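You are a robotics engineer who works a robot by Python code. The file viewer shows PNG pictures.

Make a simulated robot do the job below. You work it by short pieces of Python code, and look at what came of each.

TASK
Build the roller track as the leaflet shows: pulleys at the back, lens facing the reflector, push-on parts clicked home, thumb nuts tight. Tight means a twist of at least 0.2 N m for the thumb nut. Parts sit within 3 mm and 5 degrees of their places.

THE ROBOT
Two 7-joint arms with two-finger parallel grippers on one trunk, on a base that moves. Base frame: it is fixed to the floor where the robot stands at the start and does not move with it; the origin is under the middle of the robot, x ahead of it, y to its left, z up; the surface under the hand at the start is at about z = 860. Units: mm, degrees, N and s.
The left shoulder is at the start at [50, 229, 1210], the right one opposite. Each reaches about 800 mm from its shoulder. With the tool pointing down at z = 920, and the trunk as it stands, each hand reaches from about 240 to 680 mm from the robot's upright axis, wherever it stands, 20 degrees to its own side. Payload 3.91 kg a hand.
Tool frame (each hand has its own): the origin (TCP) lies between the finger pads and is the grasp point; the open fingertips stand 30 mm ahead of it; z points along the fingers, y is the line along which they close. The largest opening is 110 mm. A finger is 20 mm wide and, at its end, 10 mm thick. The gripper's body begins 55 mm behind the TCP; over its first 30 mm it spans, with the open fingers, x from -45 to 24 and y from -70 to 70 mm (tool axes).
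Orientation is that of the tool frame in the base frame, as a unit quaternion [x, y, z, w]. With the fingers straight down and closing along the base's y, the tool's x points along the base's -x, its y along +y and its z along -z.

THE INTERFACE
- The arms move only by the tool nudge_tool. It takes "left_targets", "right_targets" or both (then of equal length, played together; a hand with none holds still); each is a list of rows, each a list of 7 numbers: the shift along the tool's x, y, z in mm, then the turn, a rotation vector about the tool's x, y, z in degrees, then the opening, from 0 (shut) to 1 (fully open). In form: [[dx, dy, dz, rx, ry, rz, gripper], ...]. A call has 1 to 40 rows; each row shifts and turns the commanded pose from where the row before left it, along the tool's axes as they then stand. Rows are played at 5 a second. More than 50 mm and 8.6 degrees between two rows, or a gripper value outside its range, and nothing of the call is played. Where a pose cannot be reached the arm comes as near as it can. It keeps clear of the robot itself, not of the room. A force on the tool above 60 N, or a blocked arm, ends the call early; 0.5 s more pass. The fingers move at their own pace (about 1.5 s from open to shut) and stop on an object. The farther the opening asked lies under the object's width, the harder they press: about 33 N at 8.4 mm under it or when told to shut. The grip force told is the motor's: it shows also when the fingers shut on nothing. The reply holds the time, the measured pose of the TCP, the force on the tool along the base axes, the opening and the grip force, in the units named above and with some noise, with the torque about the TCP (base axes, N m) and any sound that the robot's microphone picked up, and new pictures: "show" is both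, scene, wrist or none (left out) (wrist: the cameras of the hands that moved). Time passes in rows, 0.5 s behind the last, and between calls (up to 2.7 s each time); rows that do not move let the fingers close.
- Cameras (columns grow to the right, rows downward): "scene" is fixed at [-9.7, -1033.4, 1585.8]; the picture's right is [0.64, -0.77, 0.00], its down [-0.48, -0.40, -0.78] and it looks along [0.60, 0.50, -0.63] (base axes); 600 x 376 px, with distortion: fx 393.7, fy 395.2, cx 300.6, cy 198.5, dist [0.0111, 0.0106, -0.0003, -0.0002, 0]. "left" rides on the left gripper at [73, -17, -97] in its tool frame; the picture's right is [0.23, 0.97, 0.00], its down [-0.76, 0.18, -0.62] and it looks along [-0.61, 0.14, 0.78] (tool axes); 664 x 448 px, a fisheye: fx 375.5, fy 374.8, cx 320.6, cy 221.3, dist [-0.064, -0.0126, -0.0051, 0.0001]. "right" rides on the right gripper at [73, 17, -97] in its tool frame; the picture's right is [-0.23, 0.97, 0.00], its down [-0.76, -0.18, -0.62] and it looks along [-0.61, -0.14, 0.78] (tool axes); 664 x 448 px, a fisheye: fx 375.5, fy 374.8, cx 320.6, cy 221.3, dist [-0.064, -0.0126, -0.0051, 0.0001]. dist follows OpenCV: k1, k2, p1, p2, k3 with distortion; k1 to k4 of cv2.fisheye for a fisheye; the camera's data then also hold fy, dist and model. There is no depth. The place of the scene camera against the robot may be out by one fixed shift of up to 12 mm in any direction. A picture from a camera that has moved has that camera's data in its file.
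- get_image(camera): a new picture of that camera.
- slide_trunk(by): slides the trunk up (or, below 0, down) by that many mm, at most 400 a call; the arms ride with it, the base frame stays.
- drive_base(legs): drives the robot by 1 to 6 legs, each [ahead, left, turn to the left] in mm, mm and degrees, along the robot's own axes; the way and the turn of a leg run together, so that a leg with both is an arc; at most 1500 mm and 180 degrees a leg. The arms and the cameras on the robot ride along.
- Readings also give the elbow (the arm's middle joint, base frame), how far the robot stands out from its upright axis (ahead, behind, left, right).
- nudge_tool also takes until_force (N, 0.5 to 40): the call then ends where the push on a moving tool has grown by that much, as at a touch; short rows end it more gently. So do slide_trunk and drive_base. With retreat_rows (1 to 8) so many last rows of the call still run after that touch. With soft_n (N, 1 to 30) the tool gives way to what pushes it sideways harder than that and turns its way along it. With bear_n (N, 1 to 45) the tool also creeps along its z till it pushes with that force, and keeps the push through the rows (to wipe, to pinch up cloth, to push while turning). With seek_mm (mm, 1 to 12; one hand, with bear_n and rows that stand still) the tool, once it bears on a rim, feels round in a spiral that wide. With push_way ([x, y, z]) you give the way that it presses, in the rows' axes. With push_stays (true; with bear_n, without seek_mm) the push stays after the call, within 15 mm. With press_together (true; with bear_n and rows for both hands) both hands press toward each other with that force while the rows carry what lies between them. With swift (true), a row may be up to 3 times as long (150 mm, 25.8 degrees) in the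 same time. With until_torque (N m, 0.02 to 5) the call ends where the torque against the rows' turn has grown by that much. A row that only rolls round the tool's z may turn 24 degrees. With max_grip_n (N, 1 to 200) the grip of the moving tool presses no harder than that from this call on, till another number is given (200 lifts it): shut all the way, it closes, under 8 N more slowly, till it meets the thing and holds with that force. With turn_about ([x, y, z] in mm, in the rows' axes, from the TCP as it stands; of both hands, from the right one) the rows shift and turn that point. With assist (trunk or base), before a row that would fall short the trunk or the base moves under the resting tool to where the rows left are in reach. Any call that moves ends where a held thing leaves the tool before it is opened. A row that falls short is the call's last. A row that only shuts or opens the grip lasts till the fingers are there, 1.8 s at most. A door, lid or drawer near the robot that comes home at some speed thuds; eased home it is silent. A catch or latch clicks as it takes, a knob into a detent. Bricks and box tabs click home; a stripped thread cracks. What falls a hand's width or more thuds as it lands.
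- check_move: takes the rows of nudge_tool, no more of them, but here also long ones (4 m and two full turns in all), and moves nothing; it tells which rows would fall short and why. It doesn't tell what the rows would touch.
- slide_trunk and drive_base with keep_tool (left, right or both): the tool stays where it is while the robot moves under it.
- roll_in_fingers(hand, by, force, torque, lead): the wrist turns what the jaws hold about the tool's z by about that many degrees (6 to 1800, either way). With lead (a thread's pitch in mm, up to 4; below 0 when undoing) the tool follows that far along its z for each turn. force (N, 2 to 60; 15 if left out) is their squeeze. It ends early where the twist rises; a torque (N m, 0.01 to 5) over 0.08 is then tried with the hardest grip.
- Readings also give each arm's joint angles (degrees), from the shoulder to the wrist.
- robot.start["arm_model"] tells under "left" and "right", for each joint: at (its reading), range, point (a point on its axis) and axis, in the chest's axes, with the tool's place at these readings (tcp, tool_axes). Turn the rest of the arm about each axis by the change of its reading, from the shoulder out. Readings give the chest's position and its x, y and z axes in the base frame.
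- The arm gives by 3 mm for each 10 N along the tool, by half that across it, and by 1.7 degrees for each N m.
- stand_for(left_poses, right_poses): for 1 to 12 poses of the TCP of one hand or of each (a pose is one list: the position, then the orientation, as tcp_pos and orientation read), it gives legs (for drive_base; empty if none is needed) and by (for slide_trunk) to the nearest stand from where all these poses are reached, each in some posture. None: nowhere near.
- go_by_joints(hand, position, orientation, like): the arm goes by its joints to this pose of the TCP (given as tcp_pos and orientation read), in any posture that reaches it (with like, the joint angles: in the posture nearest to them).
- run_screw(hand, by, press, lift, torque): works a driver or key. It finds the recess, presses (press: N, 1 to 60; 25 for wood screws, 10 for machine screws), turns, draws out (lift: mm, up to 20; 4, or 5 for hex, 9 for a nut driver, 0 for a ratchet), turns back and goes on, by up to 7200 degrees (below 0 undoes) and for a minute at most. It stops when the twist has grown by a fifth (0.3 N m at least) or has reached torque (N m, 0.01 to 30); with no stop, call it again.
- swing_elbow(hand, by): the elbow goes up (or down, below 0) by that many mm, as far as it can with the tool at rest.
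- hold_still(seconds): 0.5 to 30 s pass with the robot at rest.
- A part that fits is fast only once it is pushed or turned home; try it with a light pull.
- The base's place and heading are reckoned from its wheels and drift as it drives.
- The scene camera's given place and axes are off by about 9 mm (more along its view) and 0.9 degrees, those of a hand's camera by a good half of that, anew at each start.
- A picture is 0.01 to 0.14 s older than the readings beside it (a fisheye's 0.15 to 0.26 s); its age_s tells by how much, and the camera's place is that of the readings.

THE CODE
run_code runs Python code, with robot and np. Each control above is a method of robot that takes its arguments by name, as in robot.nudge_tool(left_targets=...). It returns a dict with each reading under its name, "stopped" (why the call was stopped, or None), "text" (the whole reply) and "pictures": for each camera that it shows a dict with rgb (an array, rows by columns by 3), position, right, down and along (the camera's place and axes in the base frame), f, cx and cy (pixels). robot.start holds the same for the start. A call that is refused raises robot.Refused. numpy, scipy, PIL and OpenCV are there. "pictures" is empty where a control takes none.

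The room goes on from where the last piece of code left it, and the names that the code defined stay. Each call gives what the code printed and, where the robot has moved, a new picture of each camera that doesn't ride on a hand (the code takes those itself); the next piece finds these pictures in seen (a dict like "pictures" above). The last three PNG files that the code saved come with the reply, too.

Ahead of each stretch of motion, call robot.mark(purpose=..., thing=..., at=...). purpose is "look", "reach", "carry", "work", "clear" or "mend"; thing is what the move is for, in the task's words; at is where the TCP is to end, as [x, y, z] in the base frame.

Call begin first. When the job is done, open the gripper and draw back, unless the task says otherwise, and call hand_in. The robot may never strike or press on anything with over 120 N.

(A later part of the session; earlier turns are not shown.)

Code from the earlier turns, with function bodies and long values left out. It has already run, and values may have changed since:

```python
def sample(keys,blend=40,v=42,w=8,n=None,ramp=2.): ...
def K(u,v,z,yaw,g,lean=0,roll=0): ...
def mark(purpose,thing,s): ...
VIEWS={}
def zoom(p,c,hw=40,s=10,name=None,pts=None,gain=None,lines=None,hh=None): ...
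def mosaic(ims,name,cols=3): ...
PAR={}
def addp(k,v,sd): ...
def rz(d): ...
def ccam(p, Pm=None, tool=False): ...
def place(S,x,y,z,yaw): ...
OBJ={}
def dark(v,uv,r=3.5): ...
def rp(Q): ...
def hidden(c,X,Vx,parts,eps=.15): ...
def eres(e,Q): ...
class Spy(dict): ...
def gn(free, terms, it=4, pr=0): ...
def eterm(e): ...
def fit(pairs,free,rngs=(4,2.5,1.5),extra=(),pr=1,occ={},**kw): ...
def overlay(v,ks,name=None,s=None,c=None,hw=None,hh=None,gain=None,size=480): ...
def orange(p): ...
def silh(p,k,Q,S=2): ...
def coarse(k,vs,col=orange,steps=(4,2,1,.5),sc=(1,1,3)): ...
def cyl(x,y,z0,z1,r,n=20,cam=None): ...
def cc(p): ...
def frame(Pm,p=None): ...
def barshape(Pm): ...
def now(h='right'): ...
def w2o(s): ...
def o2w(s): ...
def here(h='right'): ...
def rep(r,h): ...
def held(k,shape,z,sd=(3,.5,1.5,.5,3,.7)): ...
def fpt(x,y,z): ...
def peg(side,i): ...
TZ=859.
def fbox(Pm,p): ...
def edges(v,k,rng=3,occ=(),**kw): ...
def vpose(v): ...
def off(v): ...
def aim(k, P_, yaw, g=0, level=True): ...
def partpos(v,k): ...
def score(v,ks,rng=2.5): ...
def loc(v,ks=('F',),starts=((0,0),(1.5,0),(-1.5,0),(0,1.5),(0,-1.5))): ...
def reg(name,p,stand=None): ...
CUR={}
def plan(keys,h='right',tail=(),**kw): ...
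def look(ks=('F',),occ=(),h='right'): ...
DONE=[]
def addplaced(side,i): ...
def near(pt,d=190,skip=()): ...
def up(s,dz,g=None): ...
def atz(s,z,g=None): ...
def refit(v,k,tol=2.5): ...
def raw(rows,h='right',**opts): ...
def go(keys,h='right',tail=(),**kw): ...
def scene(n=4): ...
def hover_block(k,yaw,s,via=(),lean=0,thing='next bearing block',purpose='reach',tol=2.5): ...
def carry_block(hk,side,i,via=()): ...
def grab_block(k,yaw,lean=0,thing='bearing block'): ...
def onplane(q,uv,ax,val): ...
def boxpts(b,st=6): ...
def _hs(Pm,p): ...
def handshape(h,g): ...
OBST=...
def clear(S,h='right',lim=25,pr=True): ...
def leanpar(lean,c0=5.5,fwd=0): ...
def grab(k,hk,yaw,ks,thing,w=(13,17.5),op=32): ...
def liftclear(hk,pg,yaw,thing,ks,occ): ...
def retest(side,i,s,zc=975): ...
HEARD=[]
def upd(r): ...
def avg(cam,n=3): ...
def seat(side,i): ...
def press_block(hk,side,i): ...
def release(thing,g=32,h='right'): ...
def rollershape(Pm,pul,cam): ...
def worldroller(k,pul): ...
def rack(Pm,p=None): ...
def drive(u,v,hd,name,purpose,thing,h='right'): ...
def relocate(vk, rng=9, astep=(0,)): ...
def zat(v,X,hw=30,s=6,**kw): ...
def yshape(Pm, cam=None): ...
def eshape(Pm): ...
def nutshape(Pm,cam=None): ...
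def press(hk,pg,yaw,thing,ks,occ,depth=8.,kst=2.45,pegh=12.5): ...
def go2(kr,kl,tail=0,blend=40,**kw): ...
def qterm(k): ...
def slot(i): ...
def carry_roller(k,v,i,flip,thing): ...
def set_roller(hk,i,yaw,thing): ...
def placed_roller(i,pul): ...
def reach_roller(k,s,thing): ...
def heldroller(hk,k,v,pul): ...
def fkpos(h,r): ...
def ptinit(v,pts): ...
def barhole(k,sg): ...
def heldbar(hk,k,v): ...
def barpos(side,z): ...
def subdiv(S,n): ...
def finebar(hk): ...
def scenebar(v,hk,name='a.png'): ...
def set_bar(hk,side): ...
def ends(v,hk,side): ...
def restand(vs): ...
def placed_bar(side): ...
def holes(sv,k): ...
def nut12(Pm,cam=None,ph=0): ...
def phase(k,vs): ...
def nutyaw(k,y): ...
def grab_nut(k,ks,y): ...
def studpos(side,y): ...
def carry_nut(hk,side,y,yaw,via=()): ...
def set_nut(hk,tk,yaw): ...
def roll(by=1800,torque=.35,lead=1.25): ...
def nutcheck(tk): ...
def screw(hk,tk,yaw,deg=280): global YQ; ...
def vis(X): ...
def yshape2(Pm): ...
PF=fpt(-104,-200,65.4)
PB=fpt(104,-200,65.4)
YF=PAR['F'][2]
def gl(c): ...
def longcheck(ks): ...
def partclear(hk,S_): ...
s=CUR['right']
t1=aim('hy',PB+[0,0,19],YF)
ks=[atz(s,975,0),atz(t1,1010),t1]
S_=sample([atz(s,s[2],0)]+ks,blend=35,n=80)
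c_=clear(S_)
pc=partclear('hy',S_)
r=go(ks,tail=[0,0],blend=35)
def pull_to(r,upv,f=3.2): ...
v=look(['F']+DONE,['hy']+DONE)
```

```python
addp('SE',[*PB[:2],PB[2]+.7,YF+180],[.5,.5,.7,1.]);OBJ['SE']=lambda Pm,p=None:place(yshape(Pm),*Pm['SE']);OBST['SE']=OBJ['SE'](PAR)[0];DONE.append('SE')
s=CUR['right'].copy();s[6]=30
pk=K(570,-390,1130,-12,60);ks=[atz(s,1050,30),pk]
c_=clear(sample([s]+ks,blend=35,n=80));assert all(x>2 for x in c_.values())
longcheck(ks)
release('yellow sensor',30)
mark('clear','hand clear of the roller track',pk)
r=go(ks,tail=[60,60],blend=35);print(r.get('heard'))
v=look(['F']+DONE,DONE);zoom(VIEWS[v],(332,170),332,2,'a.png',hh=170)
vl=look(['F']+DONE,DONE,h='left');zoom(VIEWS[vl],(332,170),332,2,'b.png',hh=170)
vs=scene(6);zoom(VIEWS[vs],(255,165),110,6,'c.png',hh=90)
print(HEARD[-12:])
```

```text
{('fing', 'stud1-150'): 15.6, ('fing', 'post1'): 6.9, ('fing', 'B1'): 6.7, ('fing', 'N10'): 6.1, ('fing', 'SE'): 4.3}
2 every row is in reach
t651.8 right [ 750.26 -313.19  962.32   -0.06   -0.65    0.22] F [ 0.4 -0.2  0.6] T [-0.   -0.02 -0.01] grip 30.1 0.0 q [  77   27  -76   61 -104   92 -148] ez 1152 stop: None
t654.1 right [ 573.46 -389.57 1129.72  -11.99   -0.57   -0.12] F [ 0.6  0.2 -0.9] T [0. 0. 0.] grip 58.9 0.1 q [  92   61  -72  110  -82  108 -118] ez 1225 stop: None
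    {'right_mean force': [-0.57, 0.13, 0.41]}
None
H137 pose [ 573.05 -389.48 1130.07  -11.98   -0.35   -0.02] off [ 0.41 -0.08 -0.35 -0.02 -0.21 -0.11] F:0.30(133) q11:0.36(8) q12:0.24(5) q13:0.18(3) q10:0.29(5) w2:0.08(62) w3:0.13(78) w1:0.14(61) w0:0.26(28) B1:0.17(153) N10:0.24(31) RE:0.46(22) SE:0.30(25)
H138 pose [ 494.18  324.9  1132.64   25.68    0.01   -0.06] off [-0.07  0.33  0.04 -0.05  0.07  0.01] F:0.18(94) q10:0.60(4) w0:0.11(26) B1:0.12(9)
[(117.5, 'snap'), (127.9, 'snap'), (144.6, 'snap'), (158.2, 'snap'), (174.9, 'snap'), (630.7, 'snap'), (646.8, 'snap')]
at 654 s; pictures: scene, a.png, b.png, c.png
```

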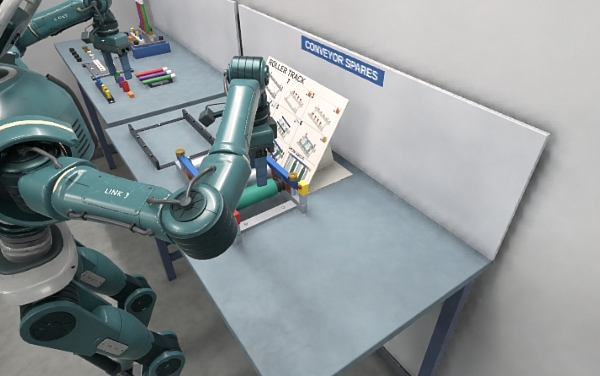

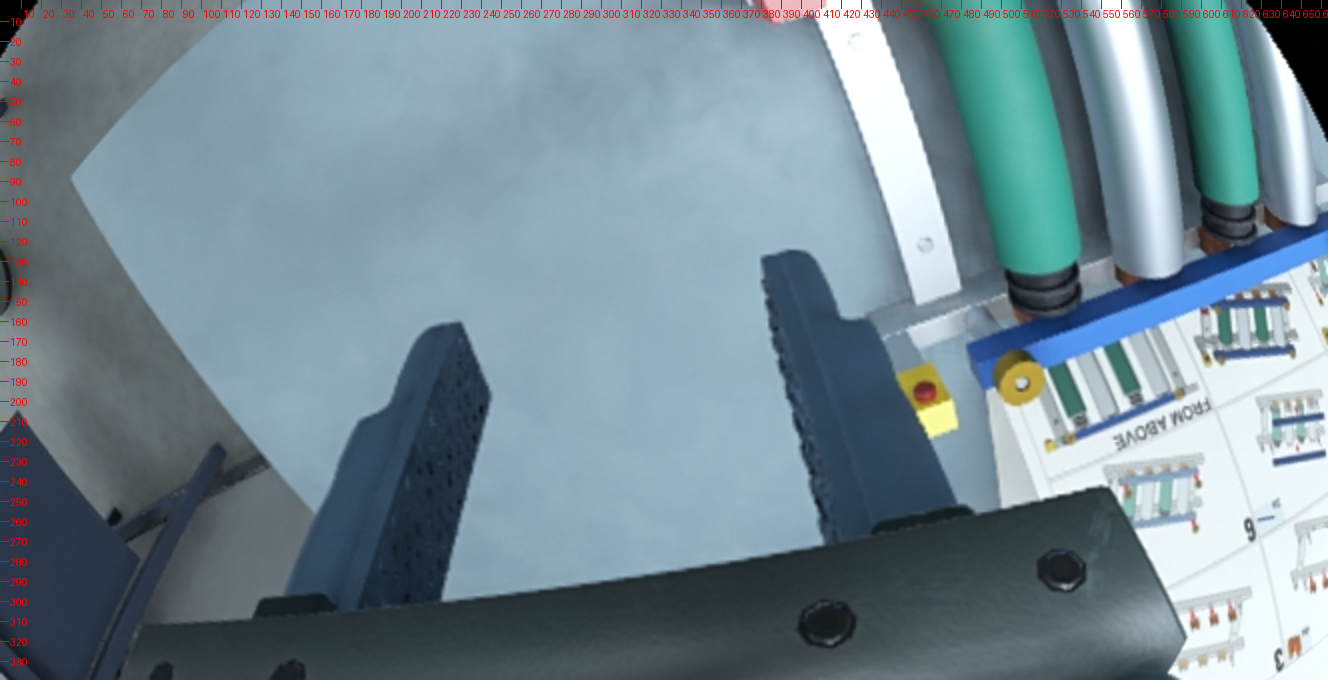

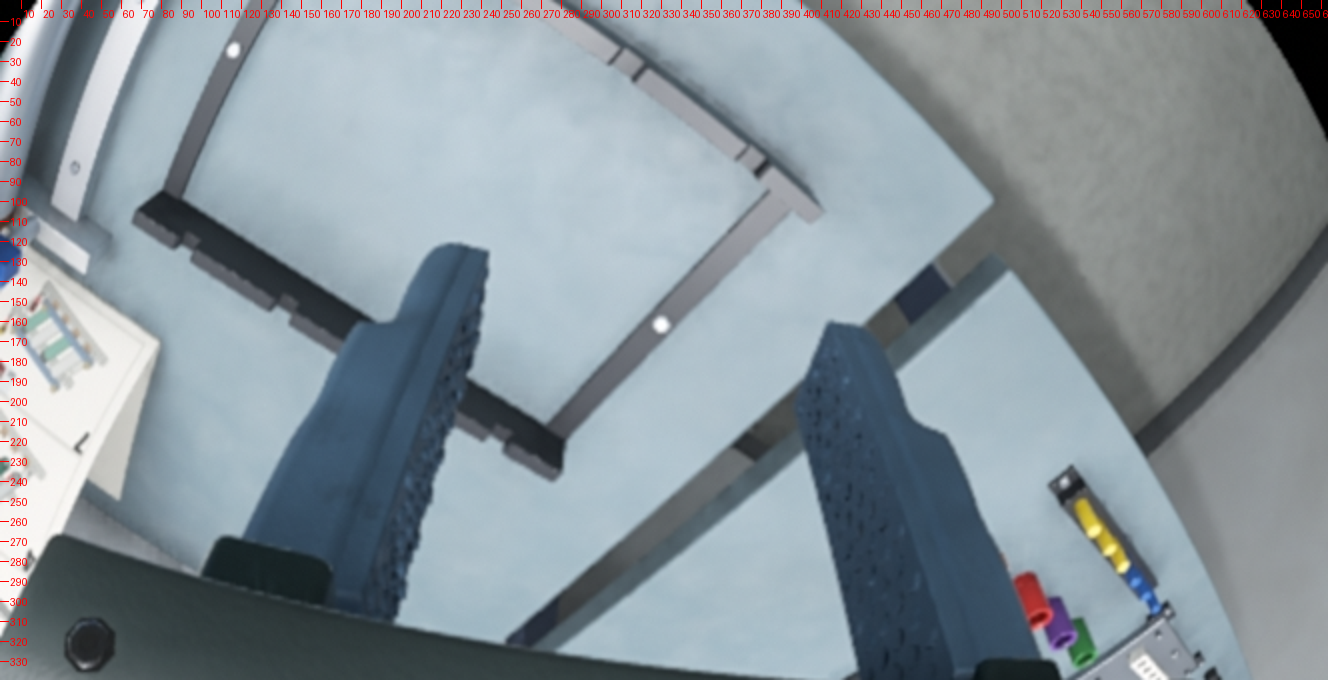

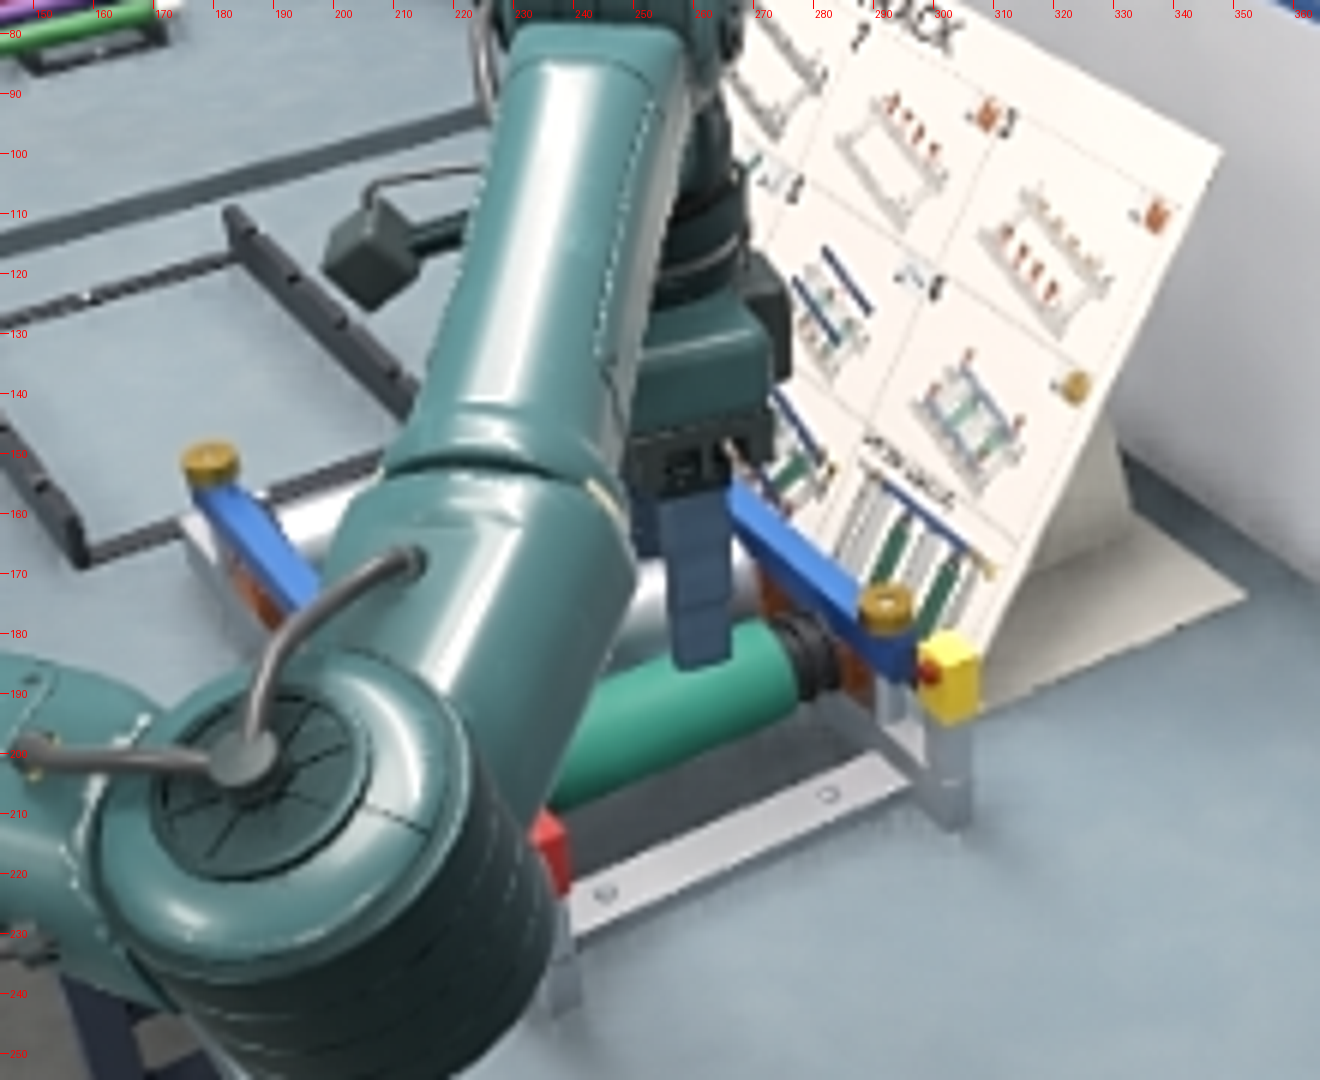

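```python
for v_ in ['H51','H119','H44','H49','H122','H47','H125','H43','H118']:
    c0=ccam(VIEWS[v_])[0];print(v_,'camera in reflector axes',rz(PAR['e'][2]).T@(c0-np.r_[PAR['e'][:2],TZ]))
for k_,P_ in (('SE',PB),('RE',PF)):
    fit([('H137',k_)],[k_],(3,1.5),pr=0);print(k_,PAR[k_],'offset',PAR[k_][:3]-P_)
for k_ in DONE: print(k_,PAR[k_])
mosaic([overlay(v_,['e'],size=440) for v_ in ['H51','H119','H44','H49','H125','H47']],'a.png')
overlay('H137',DONE,'b.png',s=4,c=(510,120),hw=154,hh=120)
print(HEARD)
```

```text
H51 camera in reflector axes [-78.81  38.04 133.32]
H119 camera in reflector axes [-85.2  -84.04 132.02]
H44 camera in reflector axes [103.75  55.2  134.03]
H49 camera in reflector axes [-80.14  37.82 184.47]
H122 camera in reflector axes [-113.56  127.67  221.46]
H47 camera in reflector axes [-77.68  36.82 284.25]
H125 camera in reflector axes [-69.72  20.59 191.01]
H43 camera in reflector axes [102.16  52.68 185.63]
H118 camera in reflector axes [-90.87 -86.94 177.17]
SE [ 748.99 -312.71  925.03  179.9 ] offset [0.04 0.02 0.79]
RE [ 541.61 -311.42  925.19   -0.2 ] offset [0.66 0.18 0.94]
q11 [750.28 -75.2  889.29 -90.35]
q12 [ 749.84 -150.22  889.3   -90.57]
q00 [542.45   0.95 889.26 -90.23]
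q13 [ 749.52 -225.19  889.24  -90.18]
q10 [750.59  -0.38 889.41 -90.47]
q01 [542.18 -74.16 889.15 -90.31]
q02 [ 541.74 -149.13  889.17  -90.44]
q03 [ 541.4  -224.09  889.08  -90.34]
w2 [ 644.89 -149.28  910.57   -0.28]
w3 [ 645.84 -224.38  910.56   -0.27]
w1 [646.08 -74.95 910.46  -0.25]
w0 [647.72  -0.02 910.86  -0.38]
B0 [ 541.93 -111.61  921.14  -90.3 ]
B1 [ 750.54 -112.77  920.54  -90.49]
N11 [751.55  37.01 941.2    9.46]
N10 [ 749.37 -262.59  941.11   -8.03]
N01 [542.98  38.63 941.5   -8.22]
N00 [ 541.4  -261.92  941.61    6.3 ]
RE [ 541.61 -311.42  925.19   -0.2 ]
SE [ 748.99 -312.71  925.03  179.9 ]
[(117.5, 'snap'), (127.9, 'snap'), (144.6, 'snap'), (158.2, 'snap'), (174.9, 'snap'), (630.7, 'snap'), (646.8, 'snap')]
at 654 s; pictures: a.png, b.png
```

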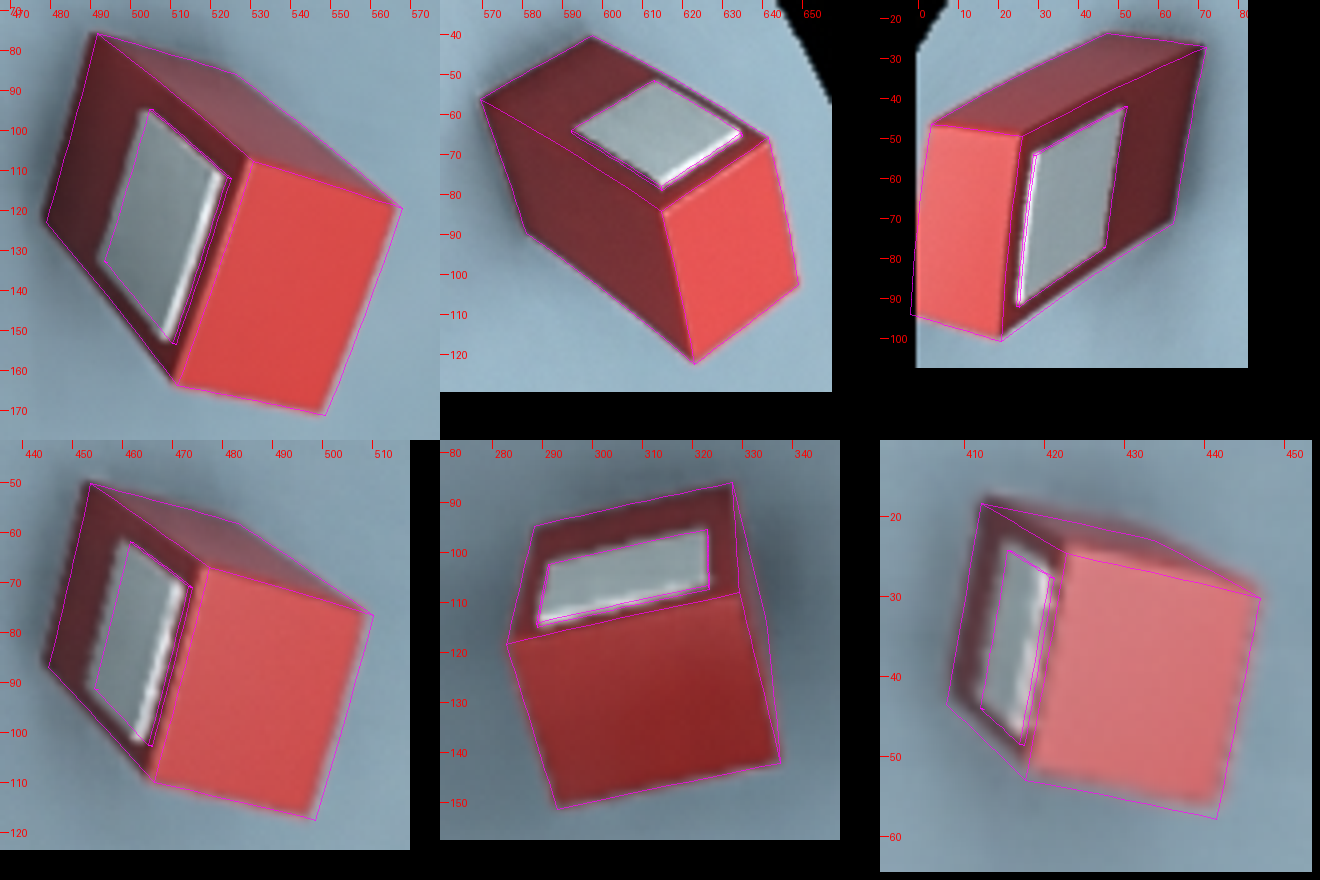

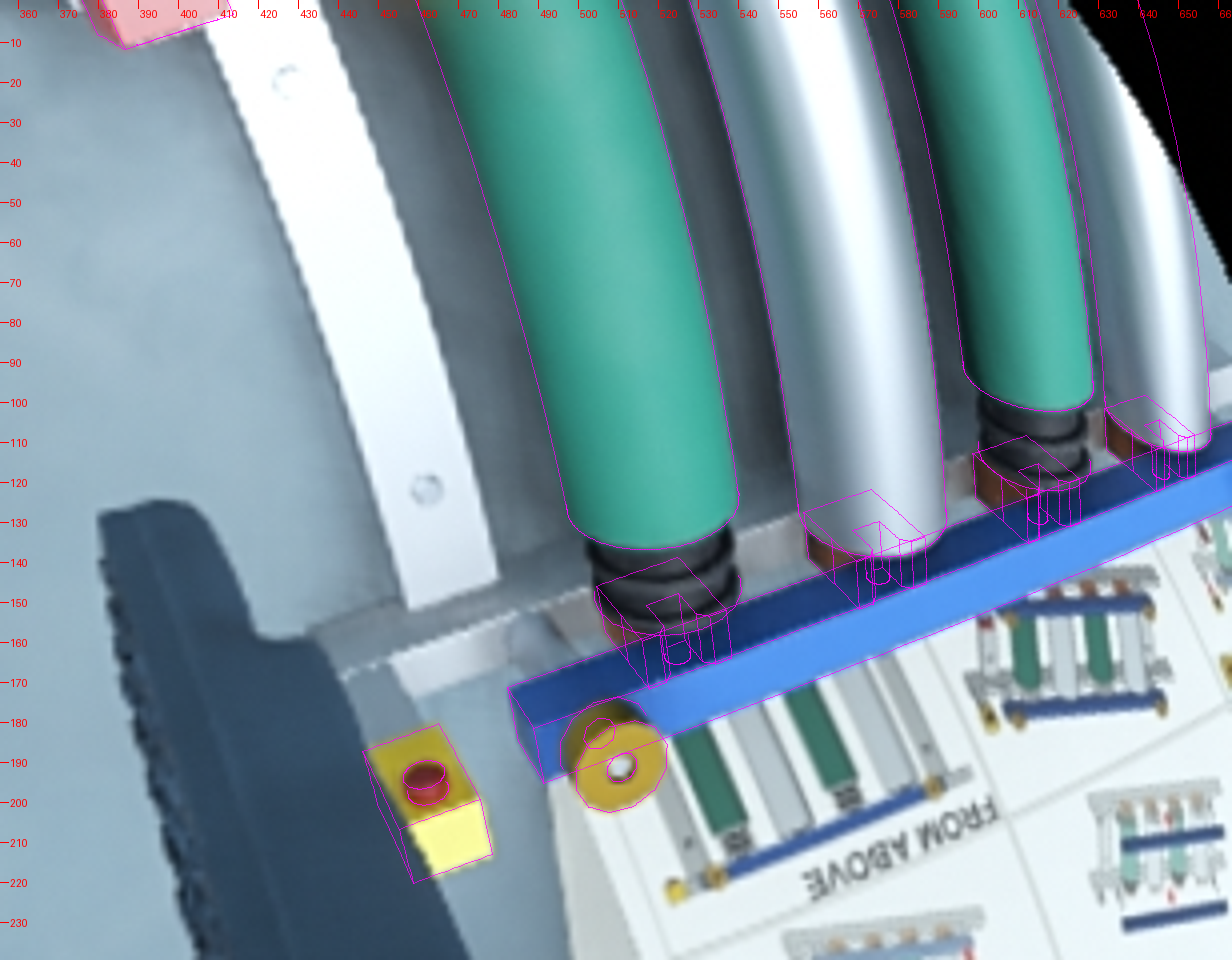

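Request:
hand_in()

```text
Handed in.
```

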